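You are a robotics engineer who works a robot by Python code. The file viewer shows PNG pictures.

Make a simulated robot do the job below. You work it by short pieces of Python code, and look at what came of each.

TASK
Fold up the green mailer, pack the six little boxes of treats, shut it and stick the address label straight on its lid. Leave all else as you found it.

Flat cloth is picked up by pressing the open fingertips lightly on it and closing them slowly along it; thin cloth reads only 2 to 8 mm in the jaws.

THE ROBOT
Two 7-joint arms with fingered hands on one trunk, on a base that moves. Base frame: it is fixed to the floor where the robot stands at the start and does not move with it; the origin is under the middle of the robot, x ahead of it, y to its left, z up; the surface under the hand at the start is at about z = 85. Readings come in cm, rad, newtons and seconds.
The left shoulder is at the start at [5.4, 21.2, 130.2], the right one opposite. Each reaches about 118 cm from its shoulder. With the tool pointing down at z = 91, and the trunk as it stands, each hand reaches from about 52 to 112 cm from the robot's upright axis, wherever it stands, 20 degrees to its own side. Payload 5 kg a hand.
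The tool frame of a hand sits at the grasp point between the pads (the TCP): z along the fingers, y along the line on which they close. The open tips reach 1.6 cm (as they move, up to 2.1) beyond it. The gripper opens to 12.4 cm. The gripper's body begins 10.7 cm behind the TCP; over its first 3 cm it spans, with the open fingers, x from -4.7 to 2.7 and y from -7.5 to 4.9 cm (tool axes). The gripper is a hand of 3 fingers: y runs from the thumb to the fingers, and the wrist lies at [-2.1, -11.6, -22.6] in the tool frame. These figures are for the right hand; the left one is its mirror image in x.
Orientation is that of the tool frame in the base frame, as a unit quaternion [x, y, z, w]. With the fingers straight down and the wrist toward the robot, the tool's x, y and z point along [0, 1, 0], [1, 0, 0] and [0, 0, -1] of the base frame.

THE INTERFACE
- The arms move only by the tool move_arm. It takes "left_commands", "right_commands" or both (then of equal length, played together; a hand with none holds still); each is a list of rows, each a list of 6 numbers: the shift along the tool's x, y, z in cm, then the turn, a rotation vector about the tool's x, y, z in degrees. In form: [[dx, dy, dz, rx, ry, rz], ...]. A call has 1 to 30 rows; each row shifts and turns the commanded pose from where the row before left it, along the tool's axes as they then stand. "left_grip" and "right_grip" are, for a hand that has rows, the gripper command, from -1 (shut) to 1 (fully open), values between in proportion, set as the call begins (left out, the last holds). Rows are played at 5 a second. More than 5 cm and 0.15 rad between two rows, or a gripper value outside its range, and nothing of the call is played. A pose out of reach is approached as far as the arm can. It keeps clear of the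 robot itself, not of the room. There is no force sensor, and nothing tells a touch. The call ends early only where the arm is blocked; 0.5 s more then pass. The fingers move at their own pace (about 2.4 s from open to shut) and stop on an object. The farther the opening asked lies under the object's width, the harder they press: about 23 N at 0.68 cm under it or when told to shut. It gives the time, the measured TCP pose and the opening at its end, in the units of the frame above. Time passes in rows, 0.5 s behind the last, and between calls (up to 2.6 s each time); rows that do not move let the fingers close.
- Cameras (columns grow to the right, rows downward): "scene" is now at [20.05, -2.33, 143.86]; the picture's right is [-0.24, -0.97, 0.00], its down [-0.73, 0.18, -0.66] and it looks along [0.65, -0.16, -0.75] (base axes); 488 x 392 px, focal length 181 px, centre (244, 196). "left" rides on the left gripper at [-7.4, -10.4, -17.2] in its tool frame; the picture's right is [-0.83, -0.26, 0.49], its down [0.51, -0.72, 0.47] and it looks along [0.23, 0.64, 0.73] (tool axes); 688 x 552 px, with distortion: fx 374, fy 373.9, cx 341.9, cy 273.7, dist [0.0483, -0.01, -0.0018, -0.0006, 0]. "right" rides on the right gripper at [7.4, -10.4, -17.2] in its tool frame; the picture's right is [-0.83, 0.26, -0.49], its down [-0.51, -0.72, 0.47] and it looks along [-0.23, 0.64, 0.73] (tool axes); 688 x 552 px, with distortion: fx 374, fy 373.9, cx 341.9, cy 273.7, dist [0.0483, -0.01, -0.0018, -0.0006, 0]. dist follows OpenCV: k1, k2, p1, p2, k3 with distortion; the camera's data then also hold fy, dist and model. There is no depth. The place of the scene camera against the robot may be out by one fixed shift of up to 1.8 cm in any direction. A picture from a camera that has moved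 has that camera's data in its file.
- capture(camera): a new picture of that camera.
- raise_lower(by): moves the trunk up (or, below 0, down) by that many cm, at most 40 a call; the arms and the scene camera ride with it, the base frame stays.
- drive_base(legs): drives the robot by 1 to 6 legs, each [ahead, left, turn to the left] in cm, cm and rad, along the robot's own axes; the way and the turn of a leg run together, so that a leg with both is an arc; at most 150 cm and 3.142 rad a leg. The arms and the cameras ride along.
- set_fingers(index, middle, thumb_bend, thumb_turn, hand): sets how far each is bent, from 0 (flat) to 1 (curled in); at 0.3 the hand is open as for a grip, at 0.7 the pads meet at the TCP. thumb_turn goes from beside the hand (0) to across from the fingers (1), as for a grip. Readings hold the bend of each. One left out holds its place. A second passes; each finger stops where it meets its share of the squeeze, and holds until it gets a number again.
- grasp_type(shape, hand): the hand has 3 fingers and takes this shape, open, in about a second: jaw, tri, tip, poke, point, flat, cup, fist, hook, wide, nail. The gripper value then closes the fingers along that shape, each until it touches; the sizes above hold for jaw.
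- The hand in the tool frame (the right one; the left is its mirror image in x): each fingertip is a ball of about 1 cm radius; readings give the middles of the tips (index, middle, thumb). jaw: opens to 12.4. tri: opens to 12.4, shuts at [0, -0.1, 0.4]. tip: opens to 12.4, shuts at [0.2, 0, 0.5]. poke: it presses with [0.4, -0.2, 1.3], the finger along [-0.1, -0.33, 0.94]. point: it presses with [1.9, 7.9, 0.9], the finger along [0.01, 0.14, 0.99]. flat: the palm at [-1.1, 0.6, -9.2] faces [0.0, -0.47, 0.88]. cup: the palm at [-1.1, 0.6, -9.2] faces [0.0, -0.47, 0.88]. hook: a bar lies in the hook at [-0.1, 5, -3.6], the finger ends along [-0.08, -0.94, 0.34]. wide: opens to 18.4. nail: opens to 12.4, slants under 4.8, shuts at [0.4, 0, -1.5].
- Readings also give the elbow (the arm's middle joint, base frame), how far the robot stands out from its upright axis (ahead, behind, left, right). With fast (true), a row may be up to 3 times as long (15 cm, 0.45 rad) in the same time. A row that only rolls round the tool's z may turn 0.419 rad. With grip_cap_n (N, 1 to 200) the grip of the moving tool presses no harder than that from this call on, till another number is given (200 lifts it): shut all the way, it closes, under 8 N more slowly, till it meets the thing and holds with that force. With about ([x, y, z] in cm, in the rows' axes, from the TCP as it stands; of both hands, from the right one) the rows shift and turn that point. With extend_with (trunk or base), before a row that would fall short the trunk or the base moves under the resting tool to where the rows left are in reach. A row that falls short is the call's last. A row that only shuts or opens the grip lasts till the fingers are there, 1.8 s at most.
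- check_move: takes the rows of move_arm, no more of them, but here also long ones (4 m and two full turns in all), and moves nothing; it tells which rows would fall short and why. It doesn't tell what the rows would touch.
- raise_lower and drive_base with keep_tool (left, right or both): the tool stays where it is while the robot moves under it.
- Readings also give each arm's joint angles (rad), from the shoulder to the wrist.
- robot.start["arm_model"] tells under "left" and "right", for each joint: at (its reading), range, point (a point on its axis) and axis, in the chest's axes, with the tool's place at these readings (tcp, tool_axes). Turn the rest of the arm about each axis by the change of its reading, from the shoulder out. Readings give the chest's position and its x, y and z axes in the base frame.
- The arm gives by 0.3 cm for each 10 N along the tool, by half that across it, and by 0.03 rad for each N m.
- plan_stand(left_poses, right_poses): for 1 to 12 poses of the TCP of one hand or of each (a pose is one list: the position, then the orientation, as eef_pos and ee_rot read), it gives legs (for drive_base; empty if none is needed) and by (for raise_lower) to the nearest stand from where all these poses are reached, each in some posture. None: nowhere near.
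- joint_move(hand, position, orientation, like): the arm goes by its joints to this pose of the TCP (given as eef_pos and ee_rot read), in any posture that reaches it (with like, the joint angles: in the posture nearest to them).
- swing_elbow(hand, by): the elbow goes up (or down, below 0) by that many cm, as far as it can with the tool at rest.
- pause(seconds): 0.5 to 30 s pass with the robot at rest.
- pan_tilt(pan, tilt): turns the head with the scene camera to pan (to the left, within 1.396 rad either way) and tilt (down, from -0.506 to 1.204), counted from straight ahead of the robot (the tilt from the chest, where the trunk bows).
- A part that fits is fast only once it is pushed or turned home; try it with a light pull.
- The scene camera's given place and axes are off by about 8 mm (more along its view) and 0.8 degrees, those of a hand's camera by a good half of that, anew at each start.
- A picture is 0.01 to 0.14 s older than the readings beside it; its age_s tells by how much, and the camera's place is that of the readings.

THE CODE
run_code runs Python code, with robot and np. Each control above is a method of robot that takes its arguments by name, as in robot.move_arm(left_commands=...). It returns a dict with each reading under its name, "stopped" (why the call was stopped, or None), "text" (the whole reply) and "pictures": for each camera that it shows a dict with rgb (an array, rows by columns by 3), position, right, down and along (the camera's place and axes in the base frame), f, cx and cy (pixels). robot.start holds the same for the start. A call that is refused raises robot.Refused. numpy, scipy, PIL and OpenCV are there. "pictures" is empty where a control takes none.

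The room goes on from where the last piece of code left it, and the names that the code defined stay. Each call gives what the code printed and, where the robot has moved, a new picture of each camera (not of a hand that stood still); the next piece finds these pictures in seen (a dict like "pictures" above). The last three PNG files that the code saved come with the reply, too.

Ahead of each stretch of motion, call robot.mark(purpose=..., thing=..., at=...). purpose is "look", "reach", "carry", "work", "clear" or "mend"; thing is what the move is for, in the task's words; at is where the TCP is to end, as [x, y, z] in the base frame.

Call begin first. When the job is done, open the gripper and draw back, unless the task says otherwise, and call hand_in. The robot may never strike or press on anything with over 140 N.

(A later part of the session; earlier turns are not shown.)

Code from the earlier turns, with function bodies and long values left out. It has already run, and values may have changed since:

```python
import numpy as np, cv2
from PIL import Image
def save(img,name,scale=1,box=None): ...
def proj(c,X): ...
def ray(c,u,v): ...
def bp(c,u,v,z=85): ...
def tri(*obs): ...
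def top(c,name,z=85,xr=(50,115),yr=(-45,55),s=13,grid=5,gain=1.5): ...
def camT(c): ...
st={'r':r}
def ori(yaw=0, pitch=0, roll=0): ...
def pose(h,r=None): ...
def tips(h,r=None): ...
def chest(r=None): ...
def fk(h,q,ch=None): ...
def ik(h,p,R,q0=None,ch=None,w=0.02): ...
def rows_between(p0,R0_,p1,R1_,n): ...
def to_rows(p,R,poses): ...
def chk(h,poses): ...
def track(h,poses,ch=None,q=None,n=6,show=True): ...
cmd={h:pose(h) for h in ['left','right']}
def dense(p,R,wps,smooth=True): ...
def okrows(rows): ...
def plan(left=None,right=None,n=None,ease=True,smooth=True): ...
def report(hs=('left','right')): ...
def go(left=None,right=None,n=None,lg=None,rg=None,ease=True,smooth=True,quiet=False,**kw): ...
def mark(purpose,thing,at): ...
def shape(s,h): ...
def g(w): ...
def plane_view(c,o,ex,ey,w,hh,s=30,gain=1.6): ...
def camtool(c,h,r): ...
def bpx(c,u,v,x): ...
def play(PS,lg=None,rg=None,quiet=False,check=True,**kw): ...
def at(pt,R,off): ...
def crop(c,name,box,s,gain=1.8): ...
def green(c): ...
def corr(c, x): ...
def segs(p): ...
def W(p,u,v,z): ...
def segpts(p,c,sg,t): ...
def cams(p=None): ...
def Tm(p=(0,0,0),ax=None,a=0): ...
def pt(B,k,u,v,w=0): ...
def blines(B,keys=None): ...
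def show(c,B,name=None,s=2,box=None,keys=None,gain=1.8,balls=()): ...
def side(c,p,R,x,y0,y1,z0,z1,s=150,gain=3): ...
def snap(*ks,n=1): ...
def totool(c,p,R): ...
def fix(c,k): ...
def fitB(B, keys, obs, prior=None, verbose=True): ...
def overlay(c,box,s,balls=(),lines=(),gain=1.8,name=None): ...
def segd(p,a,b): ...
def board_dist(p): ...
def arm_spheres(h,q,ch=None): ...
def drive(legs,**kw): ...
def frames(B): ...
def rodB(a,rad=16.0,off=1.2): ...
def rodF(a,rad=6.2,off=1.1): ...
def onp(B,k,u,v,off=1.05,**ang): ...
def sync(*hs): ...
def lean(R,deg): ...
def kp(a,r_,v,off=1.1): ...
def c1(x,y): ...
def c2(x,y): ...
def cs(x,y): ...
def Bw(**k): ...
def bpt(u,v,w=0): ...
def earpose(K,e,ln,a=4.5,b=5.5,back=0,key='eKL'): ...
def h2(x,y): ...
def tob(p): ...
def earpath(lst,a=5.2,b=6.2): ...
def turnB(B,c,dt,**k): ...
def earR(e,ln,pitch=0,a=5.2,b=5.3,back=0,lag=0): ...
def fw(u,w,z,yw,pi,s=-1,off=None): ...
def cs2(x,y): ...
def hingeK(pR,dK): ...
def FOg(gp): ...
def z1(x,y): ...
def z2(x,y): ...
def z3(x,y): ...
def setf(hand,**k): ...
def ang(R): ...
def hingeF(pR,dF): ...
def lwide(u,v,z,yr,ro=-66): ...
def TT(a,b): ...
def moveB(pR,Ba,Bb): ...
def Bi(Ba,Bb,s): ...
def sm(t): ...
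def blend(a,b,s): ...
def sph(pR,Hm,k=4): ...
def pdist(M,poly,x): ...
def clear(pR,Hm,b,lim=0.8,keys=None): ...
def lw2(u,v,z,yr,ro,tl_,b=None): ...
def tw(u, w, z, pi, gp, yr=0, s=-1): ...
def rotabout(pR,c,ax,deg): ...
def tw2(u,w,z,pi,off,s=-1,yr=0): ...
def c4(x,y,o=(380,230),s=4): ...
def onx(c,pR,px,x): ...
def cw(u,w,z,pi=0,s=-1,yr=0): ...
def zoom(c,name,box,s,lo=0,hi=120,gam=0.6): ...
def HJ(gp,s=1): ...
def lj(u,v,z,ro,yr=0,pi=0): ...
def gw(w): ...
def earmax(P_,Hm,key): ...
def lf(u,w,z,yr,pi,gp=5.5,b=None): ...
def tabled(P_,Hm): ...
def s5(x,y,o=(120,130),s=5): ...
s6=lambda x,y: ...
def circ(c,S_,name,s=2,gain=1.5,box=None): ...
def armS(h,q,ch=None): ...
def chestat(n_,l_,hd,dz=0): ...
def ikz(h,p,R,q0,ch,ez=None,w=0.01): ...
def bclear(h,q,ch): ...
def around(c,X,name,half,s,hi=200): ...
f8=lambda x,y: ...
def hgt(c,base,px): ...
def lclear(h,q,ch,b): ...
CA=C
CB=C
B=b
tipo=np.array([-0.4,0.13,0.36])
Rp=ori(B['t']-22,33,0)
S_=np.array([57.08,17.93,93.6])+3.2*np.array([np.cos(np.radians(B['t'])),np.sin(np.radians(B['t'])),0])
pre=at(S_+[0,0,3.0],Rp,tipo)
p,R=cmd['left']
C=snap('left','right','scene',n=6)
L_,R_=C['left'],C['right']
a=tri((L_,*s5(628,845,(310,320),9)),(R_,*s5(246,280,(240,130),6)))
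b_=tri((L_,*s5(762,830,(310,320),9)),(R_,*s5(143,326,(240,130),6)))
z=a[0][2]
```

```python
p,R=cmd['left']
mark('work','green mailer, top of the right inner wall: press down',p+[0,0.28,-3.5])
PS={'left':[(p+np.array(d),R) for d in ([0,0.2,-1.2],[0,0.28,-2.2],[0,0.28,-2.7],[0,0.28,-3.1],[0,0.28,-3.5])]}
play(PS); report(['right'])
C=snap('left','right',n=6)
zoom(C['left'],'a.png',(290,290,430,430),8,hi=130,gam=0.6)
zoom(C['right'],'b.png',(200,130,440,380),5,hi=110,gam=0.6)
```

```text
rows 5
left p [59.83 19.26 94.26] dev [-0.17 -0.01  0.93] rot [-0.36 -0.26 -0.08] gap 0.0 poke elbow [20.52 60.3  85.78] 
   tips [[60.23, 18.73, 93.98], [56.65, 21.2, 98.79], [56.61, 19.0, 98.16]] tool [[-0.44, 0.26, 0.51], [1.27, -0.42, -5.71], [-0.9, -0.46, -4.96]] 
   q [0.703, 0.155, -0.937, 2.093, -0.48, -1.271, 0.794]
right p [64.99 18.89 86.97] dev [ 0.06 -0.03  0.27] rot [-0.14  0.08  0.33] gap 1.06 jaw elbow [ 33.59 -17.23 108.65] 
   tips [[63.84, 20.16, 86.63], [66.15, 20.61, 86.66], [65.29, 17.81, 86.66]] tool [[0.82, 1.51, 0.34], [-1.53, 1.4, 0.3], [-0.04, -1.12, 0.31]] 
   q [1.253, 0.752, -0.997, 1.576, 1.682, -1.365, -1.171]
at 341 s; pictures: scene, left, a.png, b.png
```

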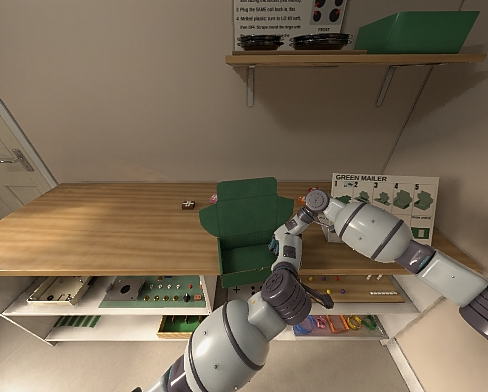

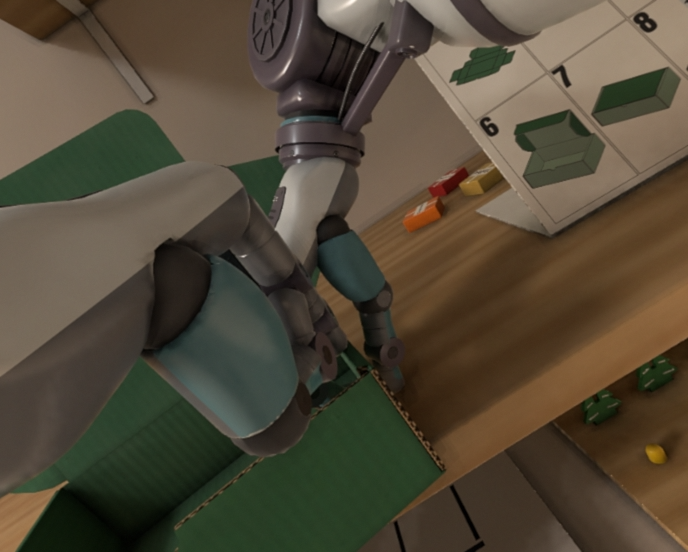

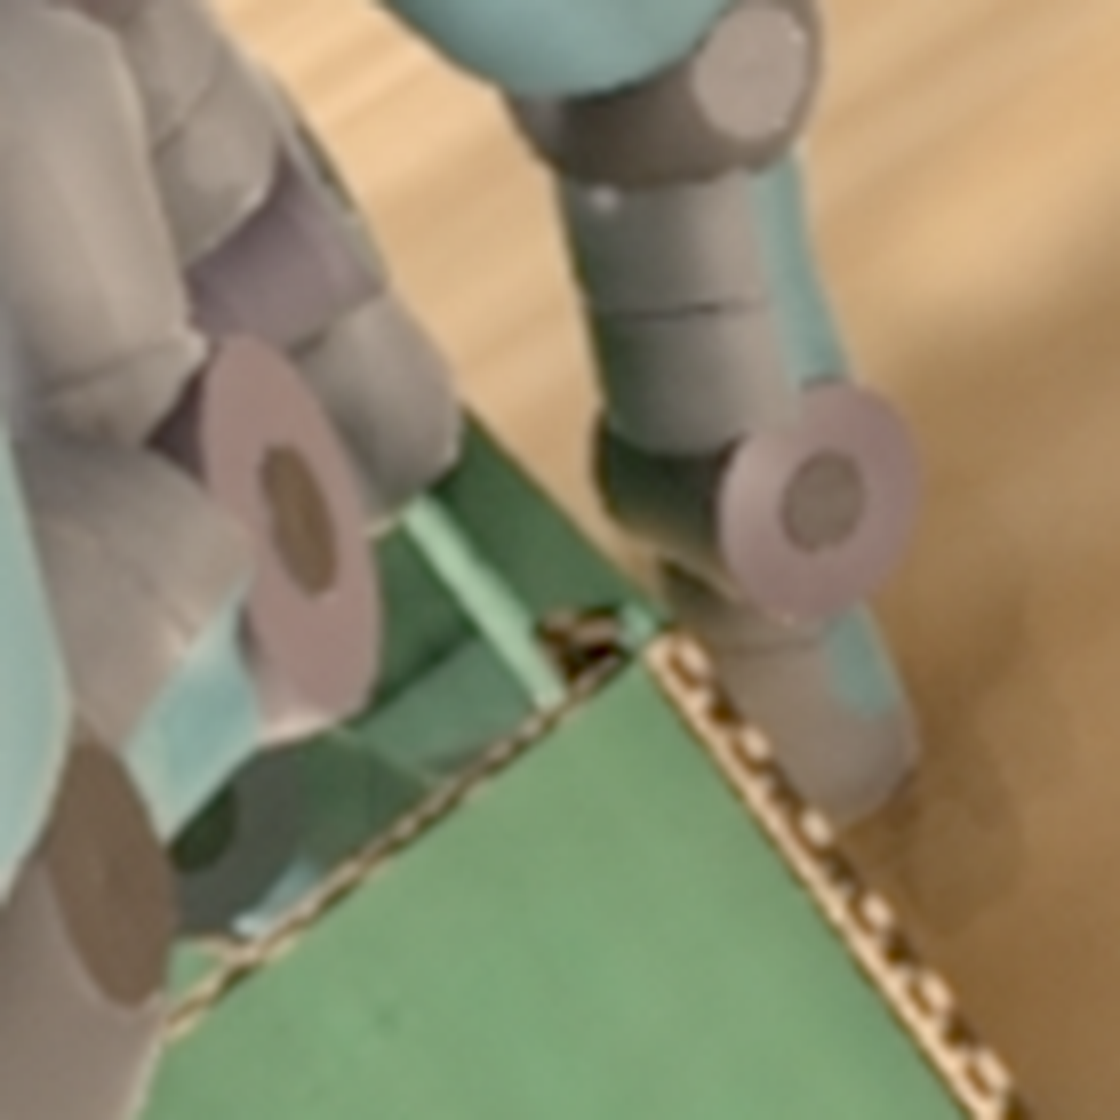

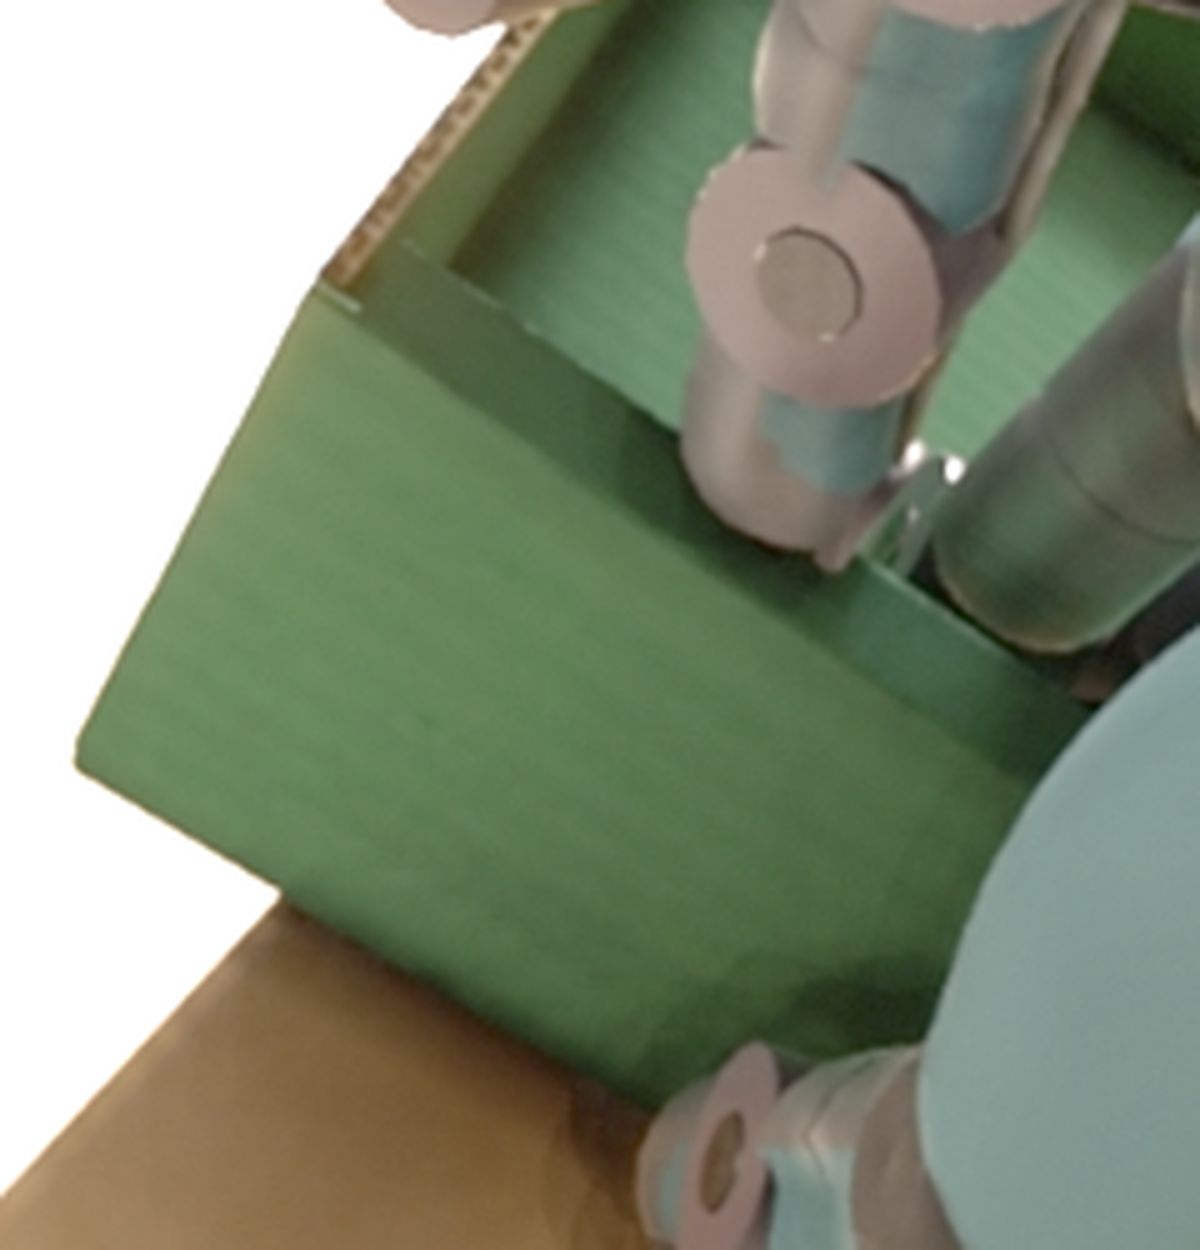

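```python
L_,R_=C['left'],C['right']
print(tri((L_,*s5(535,628,(290,290),8)),(R_,*s5(402,238,(200,130),5))))
print(tri((L_,*s5(665,628,(290,290),8)),(R_,*s5(316,285,(200,130),5))))
print(tri((L_,*s5(622,606,(290,290),8)),(R_,*s5(358,308,(200,130),5))))
zoom(C['left'],'a.png',(335,345,395,395),18,hi=110,gam=0.7)
zoom(C['right'],'b.png',(250,160,310,210),18,hi=80,gam=0.7)
show(C['scene'] if 'scene' in C else snap('scene',n=4)['scene'],B,'s.png',6,box=(190,170,330,300))
```

```text
(array([57.13, 17.9 , 93.47]), [0.1452681107146762, 0.1452681107146578])
(array([56.91, 17.2 , 93.11]), [0.18588212739057913, 0.18588212739059098])
(array([57.26, 17.35, 93.16]), [0.12005049721815726, 0.12005049721814474])
at 341 s; pictures: a.png, b.png, s.png
```

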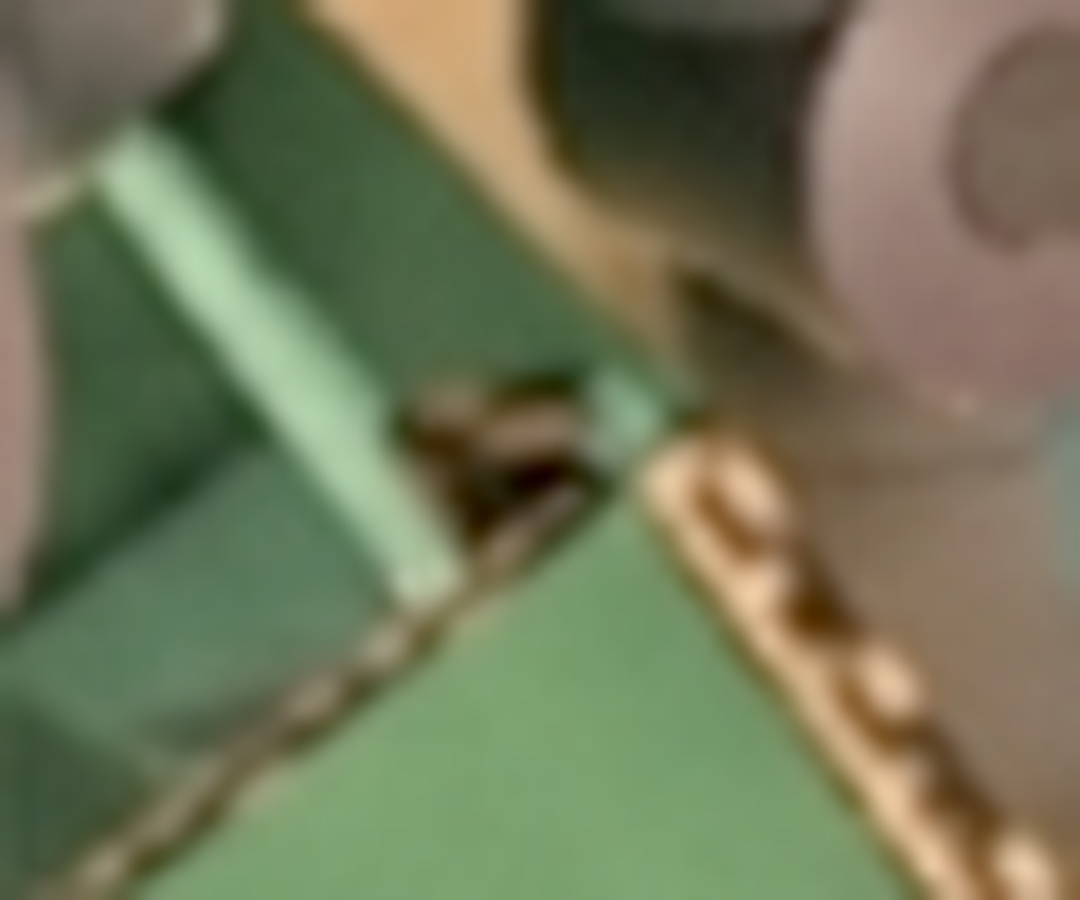

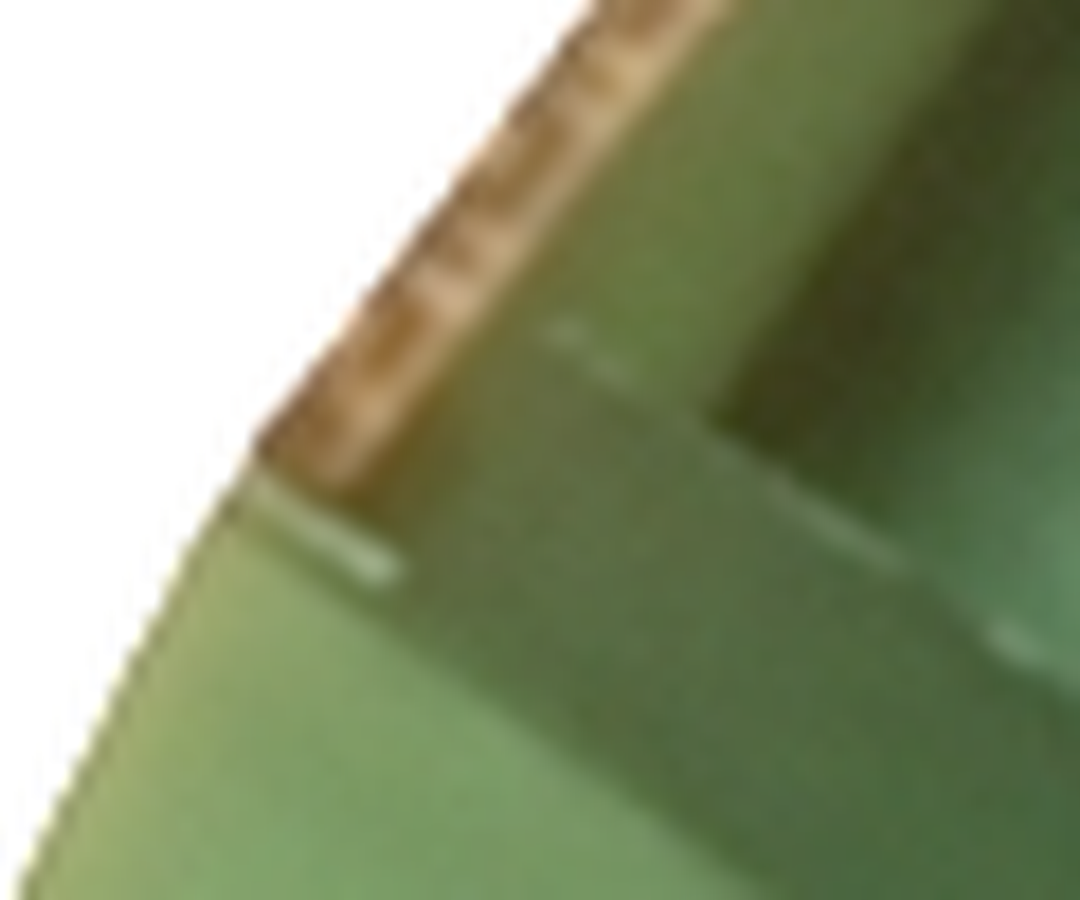

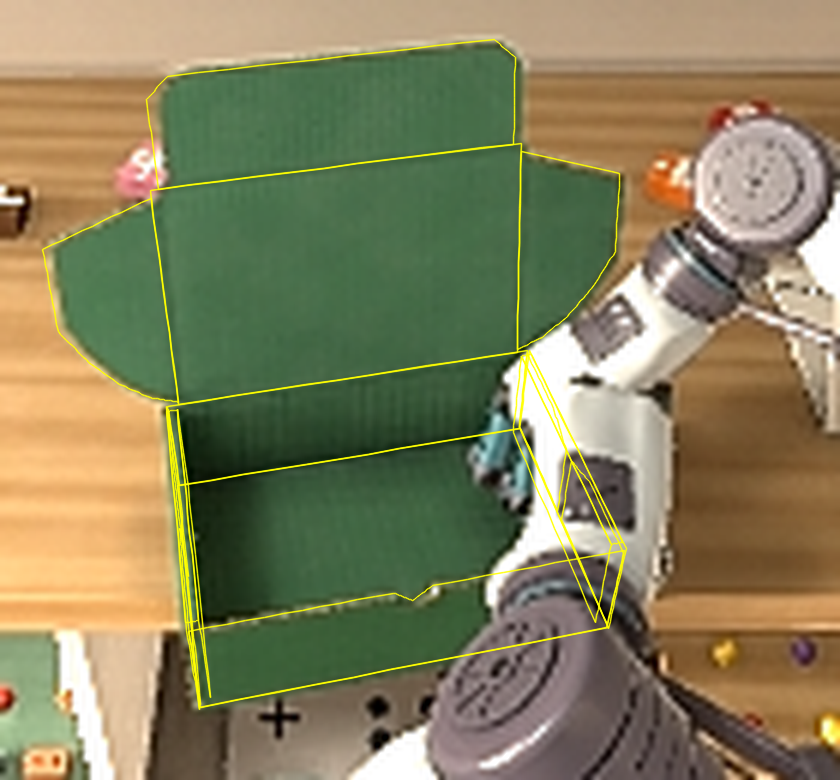

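```python
p,R=cmd['right']
mark('work','green mailer, right inner wall: press out against the ears',p)
r=go(right=[(p,R)],n=5,rg=-1,grip_cap_n=200); report(['left'])
C=snap('left','right',n=6)
zoom(C['left'],'a.png',(335,345,395,395),18,hi=110,gam=0.7)
zoom(C['right'],'b.png',(200,130,440,380),5,hi=110,gam=0.6)
```

```text
rows 5
right p [64.99 18.88 86.85] dev [ 0.06 -0.04  0.15] rot [-0.06  0.22  0.33] gap 0.91 jaw elbow [ 33.59 -17.23 108.65] 
   tips [[63.88, 20.02, 86.42], [66.22, 20.49, 86.52], [65.17, 17.97, 86.56]] tool [[0.81, 1.37, 0.43], [-1.57, 1.28, 0.32], [0.04, -0.92, 0.29]] 
   q [1.255, 0.752, -0.997, 1.576, 1.684, -1.367, -1.171]
left p [59.86 19.27 94.27] dev [-0.13  0.    0.94] rot [-0.27 -0.33 -0.05] gap 0.0 poke elbow [20.52 60.3  85.78] 
   tips [[60.21, 18.79, 94.04], [56.68, 21.21, 98.8], [56.64, 19.0, 98.16]] tool [[-0.41, 0.24, 0.43], [1.27, -0.42, -5.71], [-0.9, -0.46, -4.96]] 
   q [0.703, 0.155, -0.937, 2.093, -0.482, -1.269, 0.796]
at 343 s; pictures: scene, a.png, b.png
```

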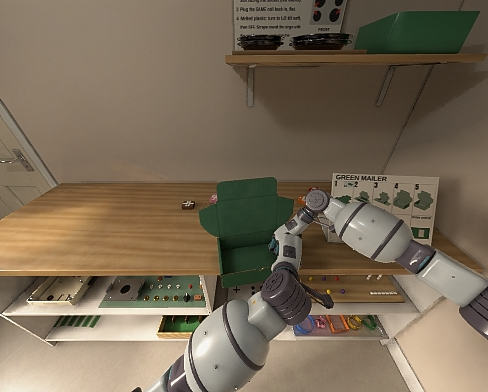

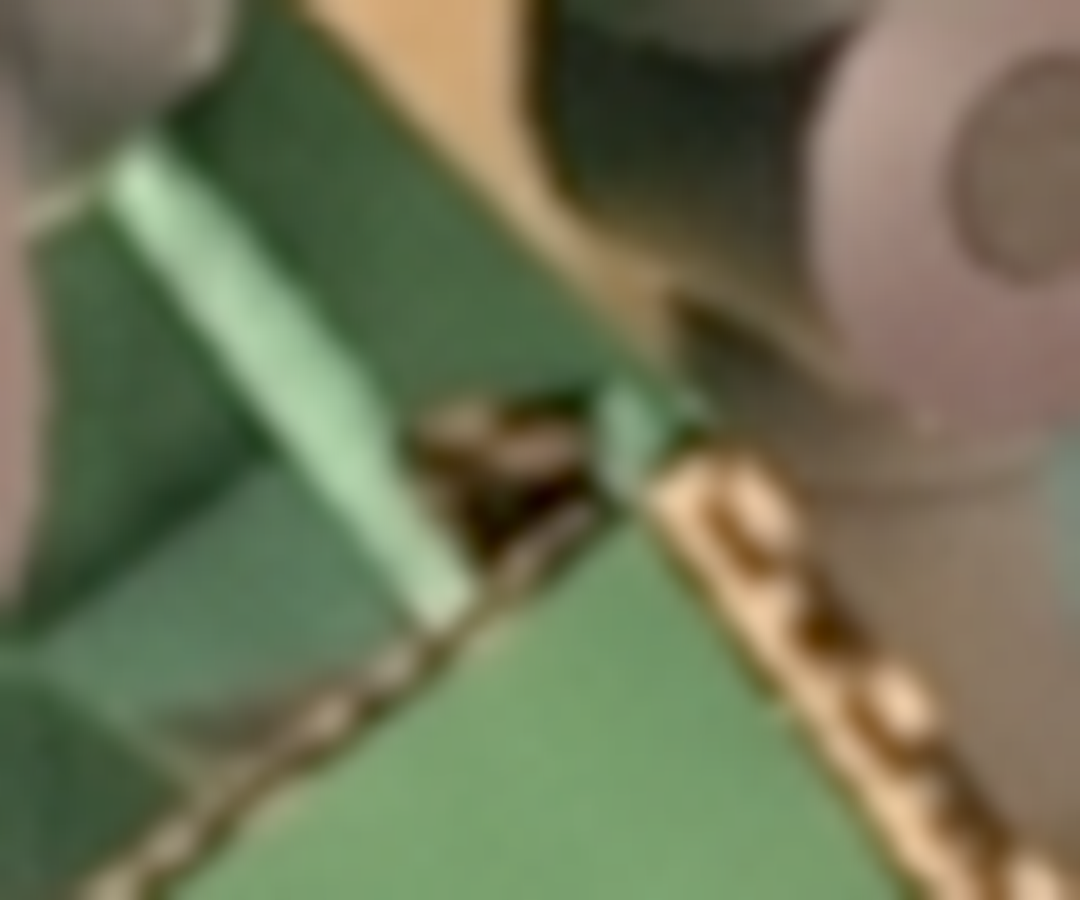

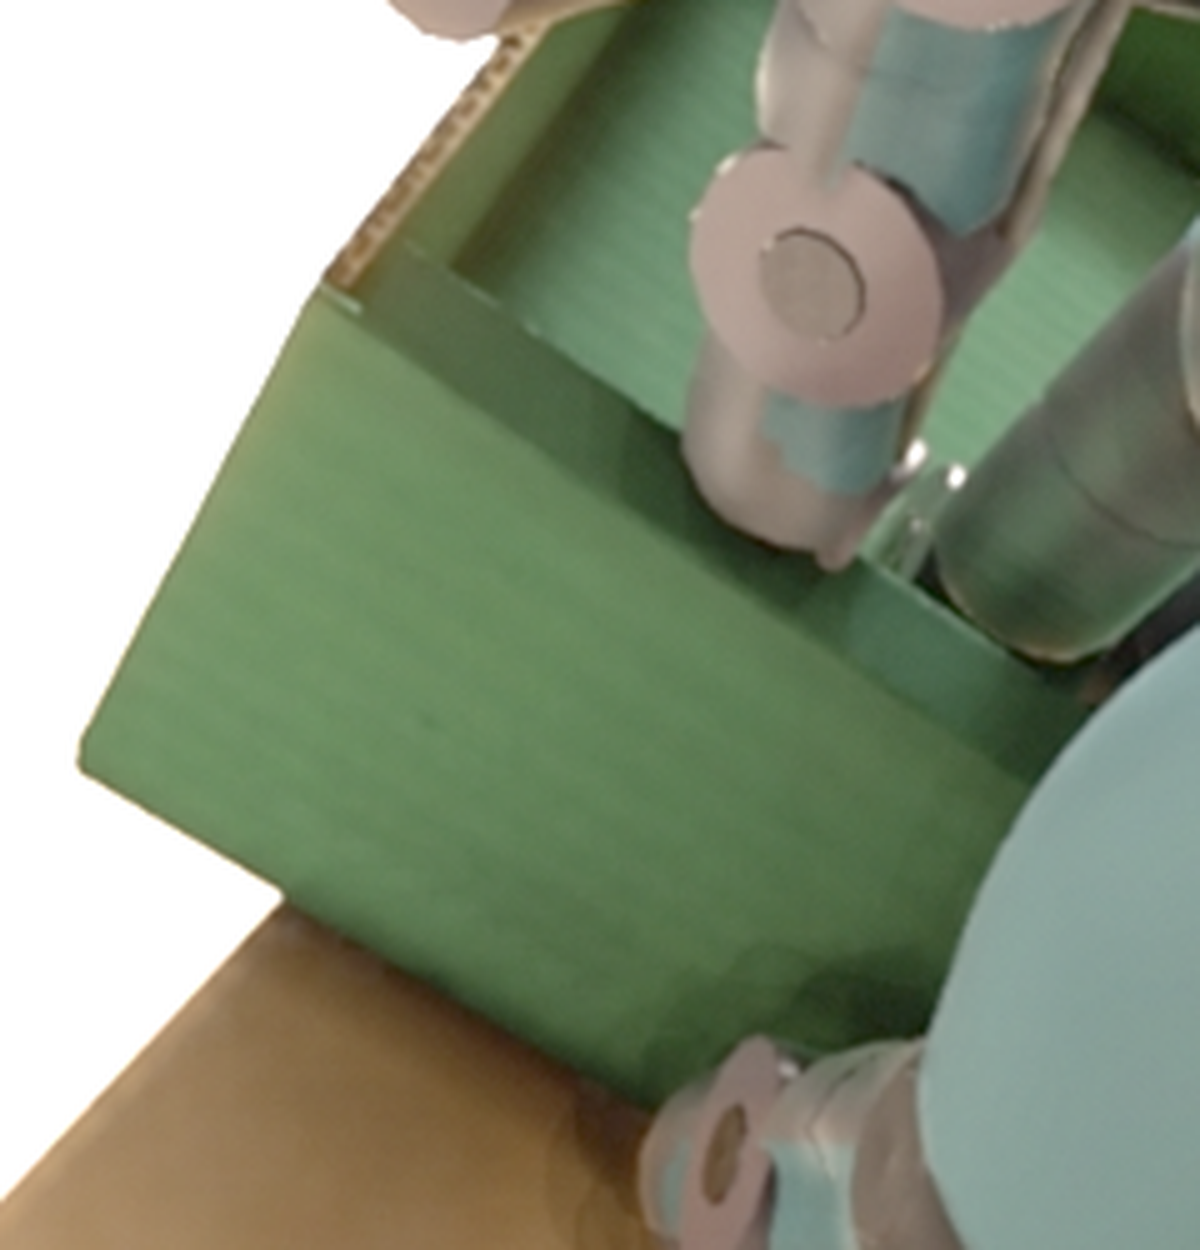

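```python
def tile(items,name,s,hi=110,gam=0.7):
    ims=[]
    for c,(x0,y0,x1,y1) in items:
        im=np.clip(c['rgb'][y0:y1,x0:x1]/hi,0,1)**gam*255
        ims.append(cv2.resize(im.astype(np.float32),None,fx=s,fy=s,interpolation=cv2.INTER_LANCZOS4))
    Image.fromarray(np.clip(np.concatenate(ims,1),0,255).astype(np.uint8)).save(name)
tile([(CA['left'],(298,108,348,152)),(CB['left'],(298,110,348,154))],'a.png',15)
tile([(CA['right'],(340,95,410,155)),(CB['right'],(340,95,410,155))],'b.png',11,hi=35)
for nm in ('C0','C1','C2','C3','C4','C5','C6'):
    c=globals()[nm]; print(nm,type(c),list(c.keys())[:6] if isinstance(c,dict) else None)
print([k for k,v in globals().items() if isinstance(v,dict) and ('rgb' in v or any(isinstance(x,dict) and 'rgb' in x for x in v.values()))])
```

```text
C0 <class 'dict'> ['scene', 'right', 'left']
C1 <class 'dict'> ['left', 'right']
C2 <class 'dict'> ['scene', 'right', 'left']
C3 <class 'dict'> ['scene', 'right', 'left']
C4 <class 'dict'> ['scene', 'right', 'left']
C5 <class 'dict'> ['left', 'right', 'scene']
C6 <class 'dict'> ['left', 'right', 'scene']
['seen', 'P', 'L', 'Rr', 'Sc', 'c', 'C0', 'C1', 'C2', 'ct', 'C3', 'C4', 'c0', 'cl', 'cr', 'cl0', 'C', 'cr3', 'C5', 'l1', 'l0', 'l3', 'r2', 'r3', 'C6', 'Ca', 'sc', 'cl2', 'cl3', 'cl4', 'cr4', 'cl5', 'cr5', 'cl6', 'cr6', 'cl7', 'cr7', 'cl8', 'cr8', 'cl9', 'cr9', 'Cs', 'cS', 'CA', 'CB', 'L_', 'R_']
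at 343 s; pictures: a.png, b.png
```

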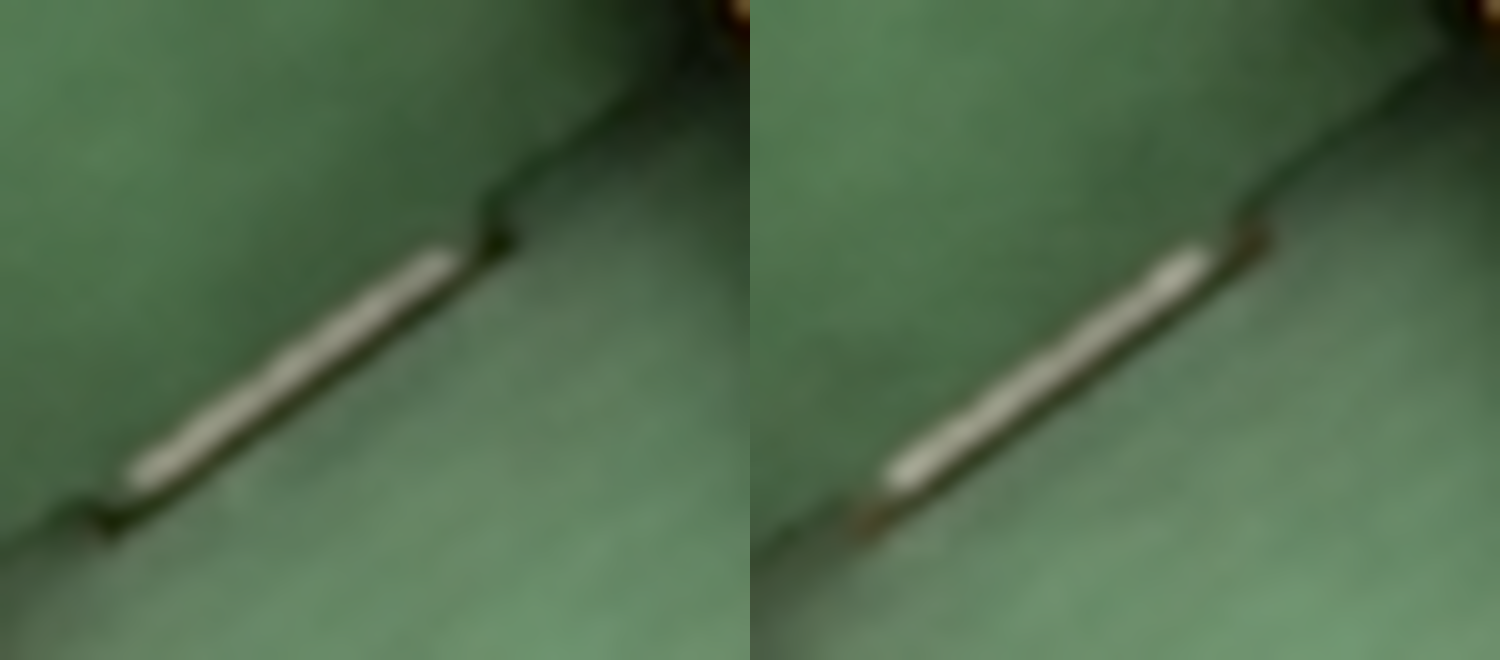

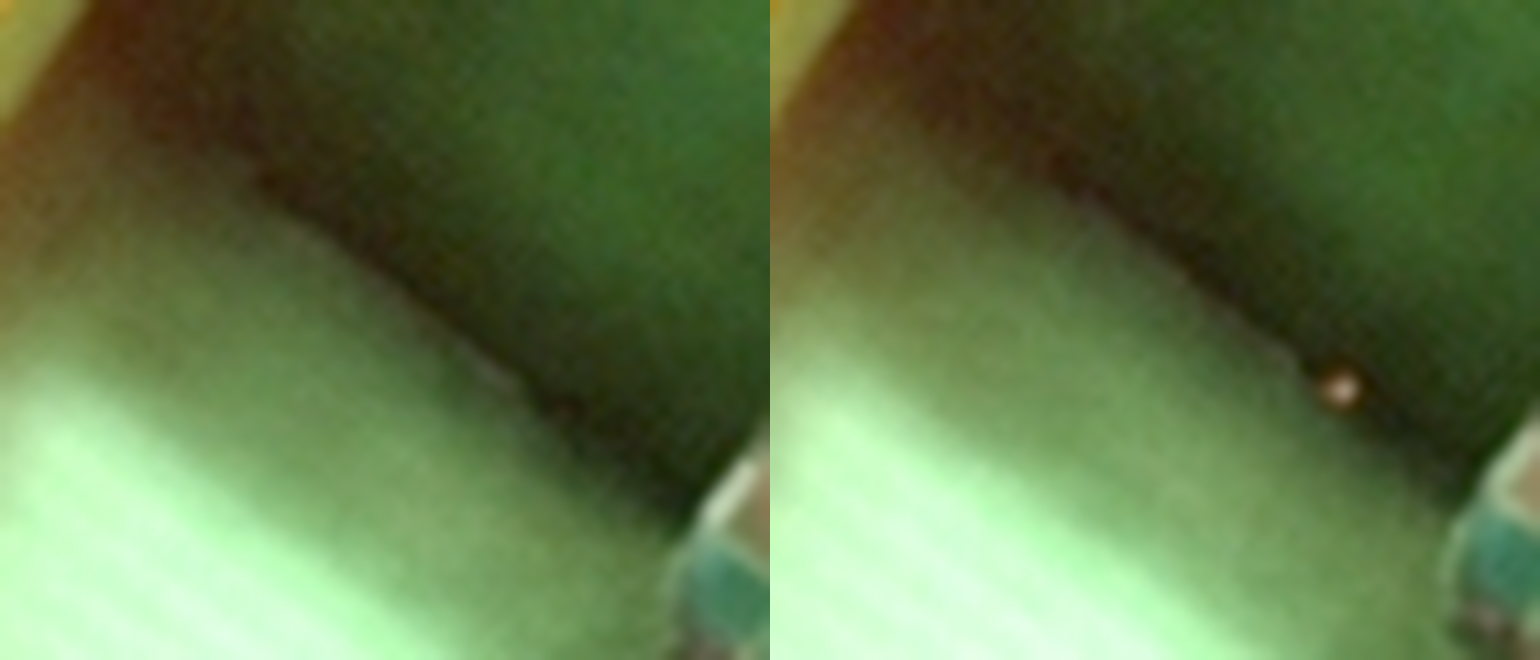

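```python
CP=C
setf('right',index=0.62,middle=0.62,thumb_bend=0.62); report()
C=snap('left','right',n=6)
tile([(CP['left'],(335,345,395,395)),(C['left'],(335,345,395,395))],'a.png',13)
tile([(CP['right'],(250,160,310,210)),(C['right'],(250,160,310,210))],'b.png',13,hi=80)
zoom(C['right'],'c.png',(200,130,440,380),5,hi=110,gam=0.6)
```

```text
right None [0.62, 0.62, 0.61, 1.0] [[0.66, 2.36, 0.32], [-1.57, 2.28, 0.33], [-0.21, -2.18, 0.2]]
left p [60.08 19.1  94.18] dev [ 0.08 -0.17  0.85] rot [-0.27 -0.33 -0.05] gap 0.0 poke elbow [20.52 60.3  85.78] 
   tips [[60.26, 18.56, 93.9], [56.9, 21.03, 98.71], [56.85, 18.83, 98.07]] tool [[-0.49, 0.08, 0.39], [1.27, -0.42, -5.71], [-0.9, -0.46, -4.96]] 
   q [0.703, 0.155, -0.937, 2.093, -0.482, -1.267, 0.796]
right p [65.04 18.85 86.82] dev [ 0.1  -0.07  0.12] rot [-0.09  0.33  0.1 ] gap 3.03 fingers elbow [ 33.4  -17.01 108.17] 
   tips [[63.85, 20.99, 86.5], [66.03, 21.43, 86.48], [65.74, 16.77, 86.62]] tool [[0.66, 2.36, 0.32], [-1.57, 2.28, 0.33], [-0.21, -2.18, 0.2]] 
   q [1.253, 0.754, -0.997, 1.576, 1.682, -1.365, -1.173]
at 345 s; pictures: scene, right, a.png, b.png, c.png
```

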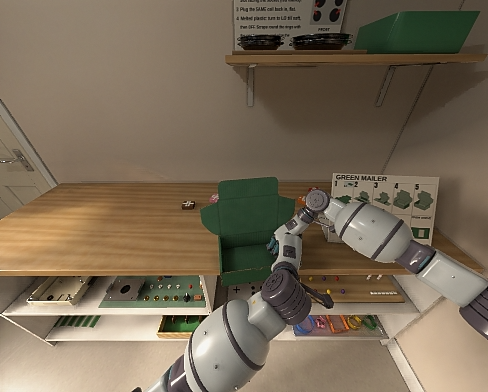

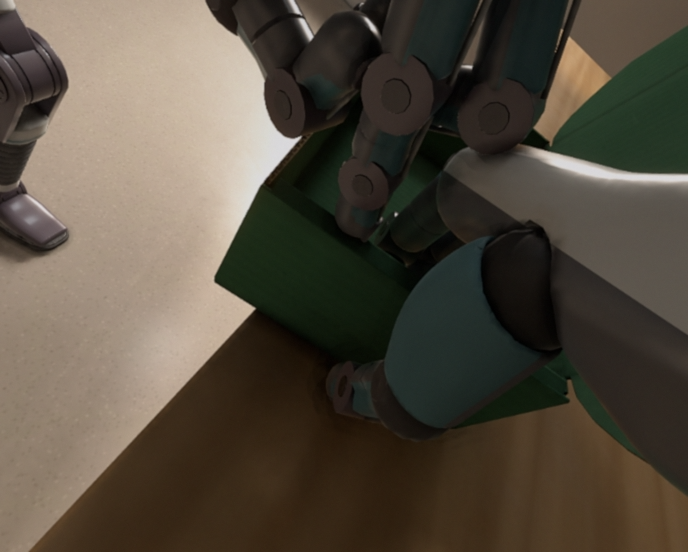

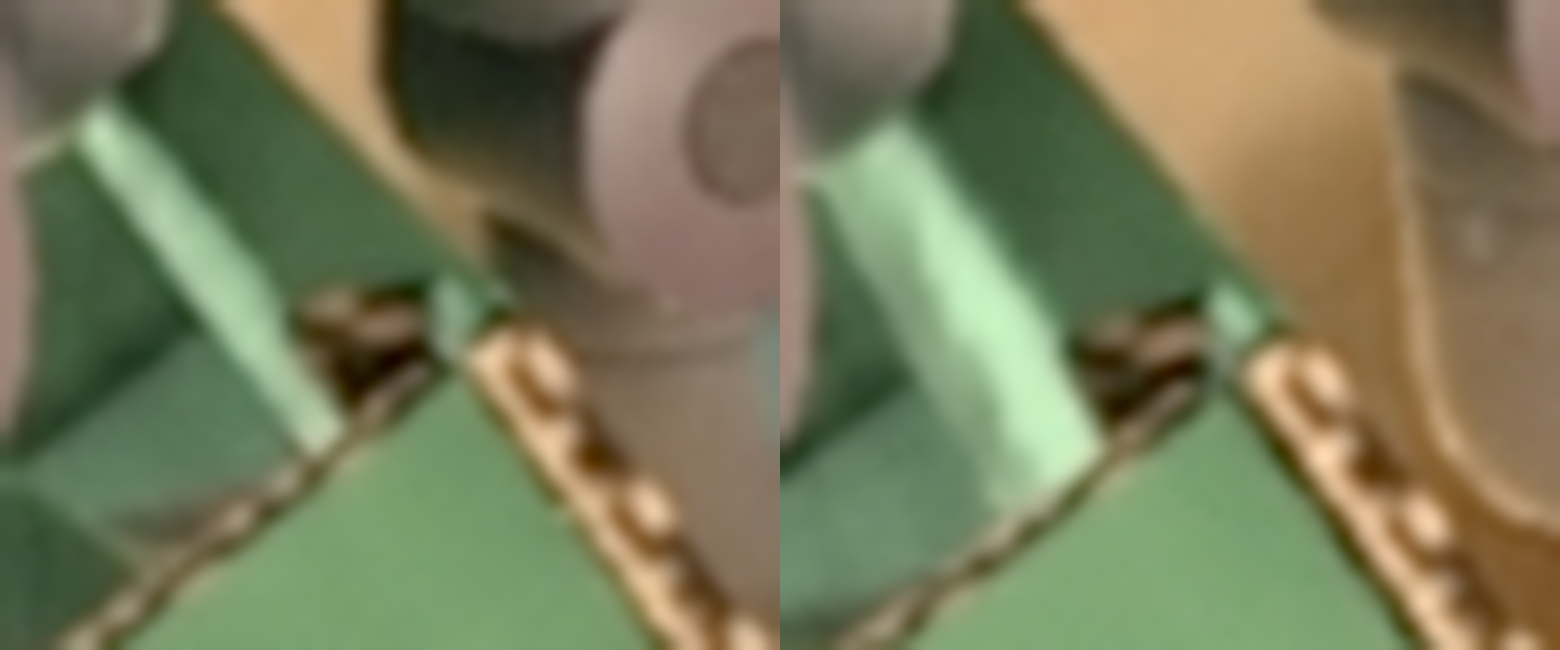

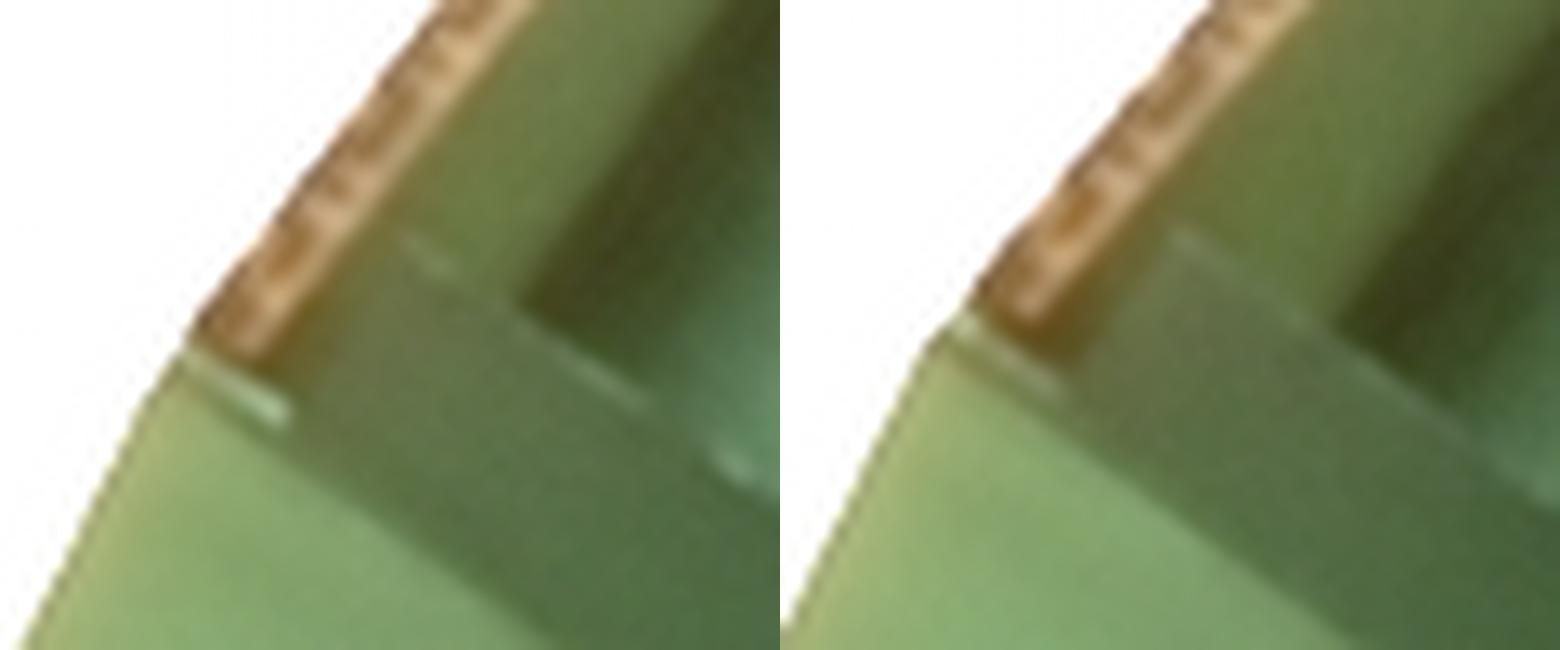

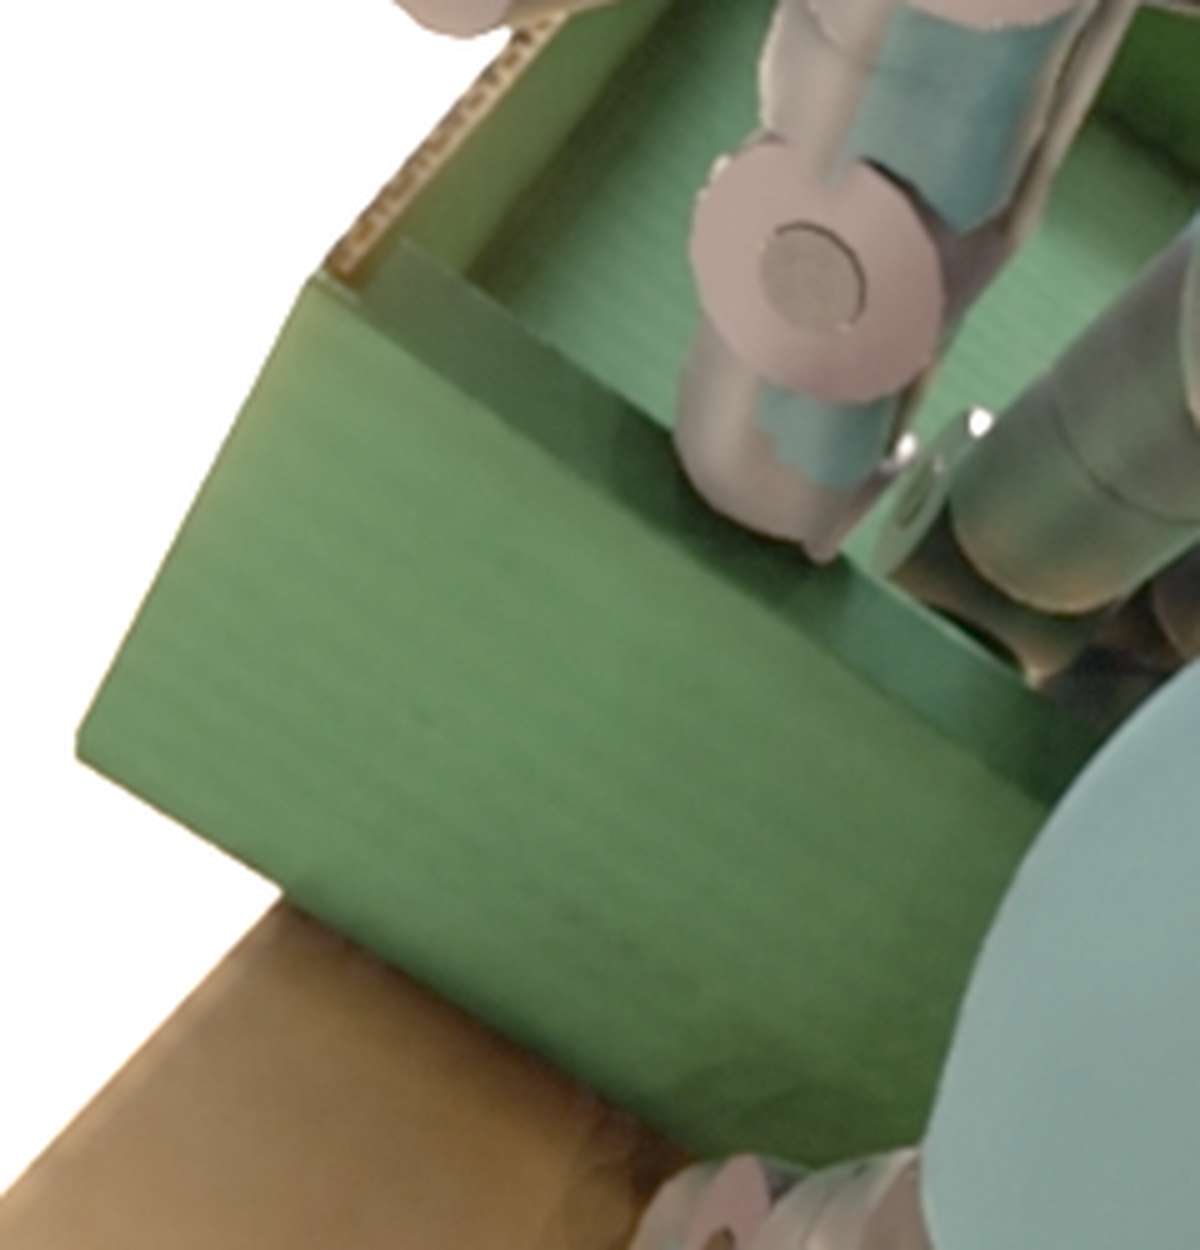

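```python
p,R=cmd['left']
print(robot.check_move(left_commands=to_rows(p,R,[(p+[0,0,-0.5*k],R) for k in (1,2,3,4)]))['text'])
print(st['r']['text'])
zoom(C['right'],'a.png',(250,0,620,280),3,hi=160,gam=0.6)
Cs=snap('scene',n=10)['scene']; zoom(Cs,'s.png',(250,190,340,320),9,hi=230,gam=0.8)
zoom(C['left'],'l.png',(0,0,688,552),2,hi=160,gam=0.6)
```

```text
every row is in reach
left fingertips at the last pose, as now bent (base frame): [[63.1, -0.3, 91.3], [60.6, 3.0, 96.1], [59.9, 0.8, 95.5]]
clock: 344.7
left_eef_pos: [63.04, 0.04, 94.18]
left_ee_rot: [0.824, 0.489, 0.145, 0.248]
left_finger_gap: 0.0
left_shape: poke
left_bend: [0.71, 0.93, 1.0, 1.0]
left_fingertips: [[-0.49, 0.08, 0.39], [1.27, -0.42, -5.71], [-0.9, -0.46, -4.96]]
left_joint angles: [0.703, 0.155, -0.937, 2.093, -0.482, -1.267, 0.796]
left_elbow: [37.79, 51.27, 85.78]
right_eef_pos: [67.69, -1.7, 86.82]
right_ee_rot: [0.037, 0.999, 0.0, -0.003]
right_finger_gap: 3.03
right_shape: fingers
right_bend: [0.62, 0.62, 0.61, 1.0]
right_fingertips: [[0.66, 2.36, 0.32], [-1.57, 2.28, 0.33], [-0.21, -2.18, 0.2]]
right_joint angles: [1.253, 0.754, -0.997, 1.576, 1.682, -1.365, -1.173]
right_elbow: [26.69, -26.31, 108.17]
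trunk travel left (down, up): [-49.0, 7.3]
robot x, y, heading: [8.01, 33.42, -0.295]
stands out: [78.1, 26.0, 34.8, 61.2]
chest position: [11.37, 32.34, 130.95]
chest axes: [[0.8934, -0.2727, -0.357], [0.2918, 0.9565, -0.0003], [0.3415, -0.1039, 0.9341]]
head pan, tilt: [-0.002, 0.6]
at 345 s; pictures: scene, a.png, s.png, l.png
```

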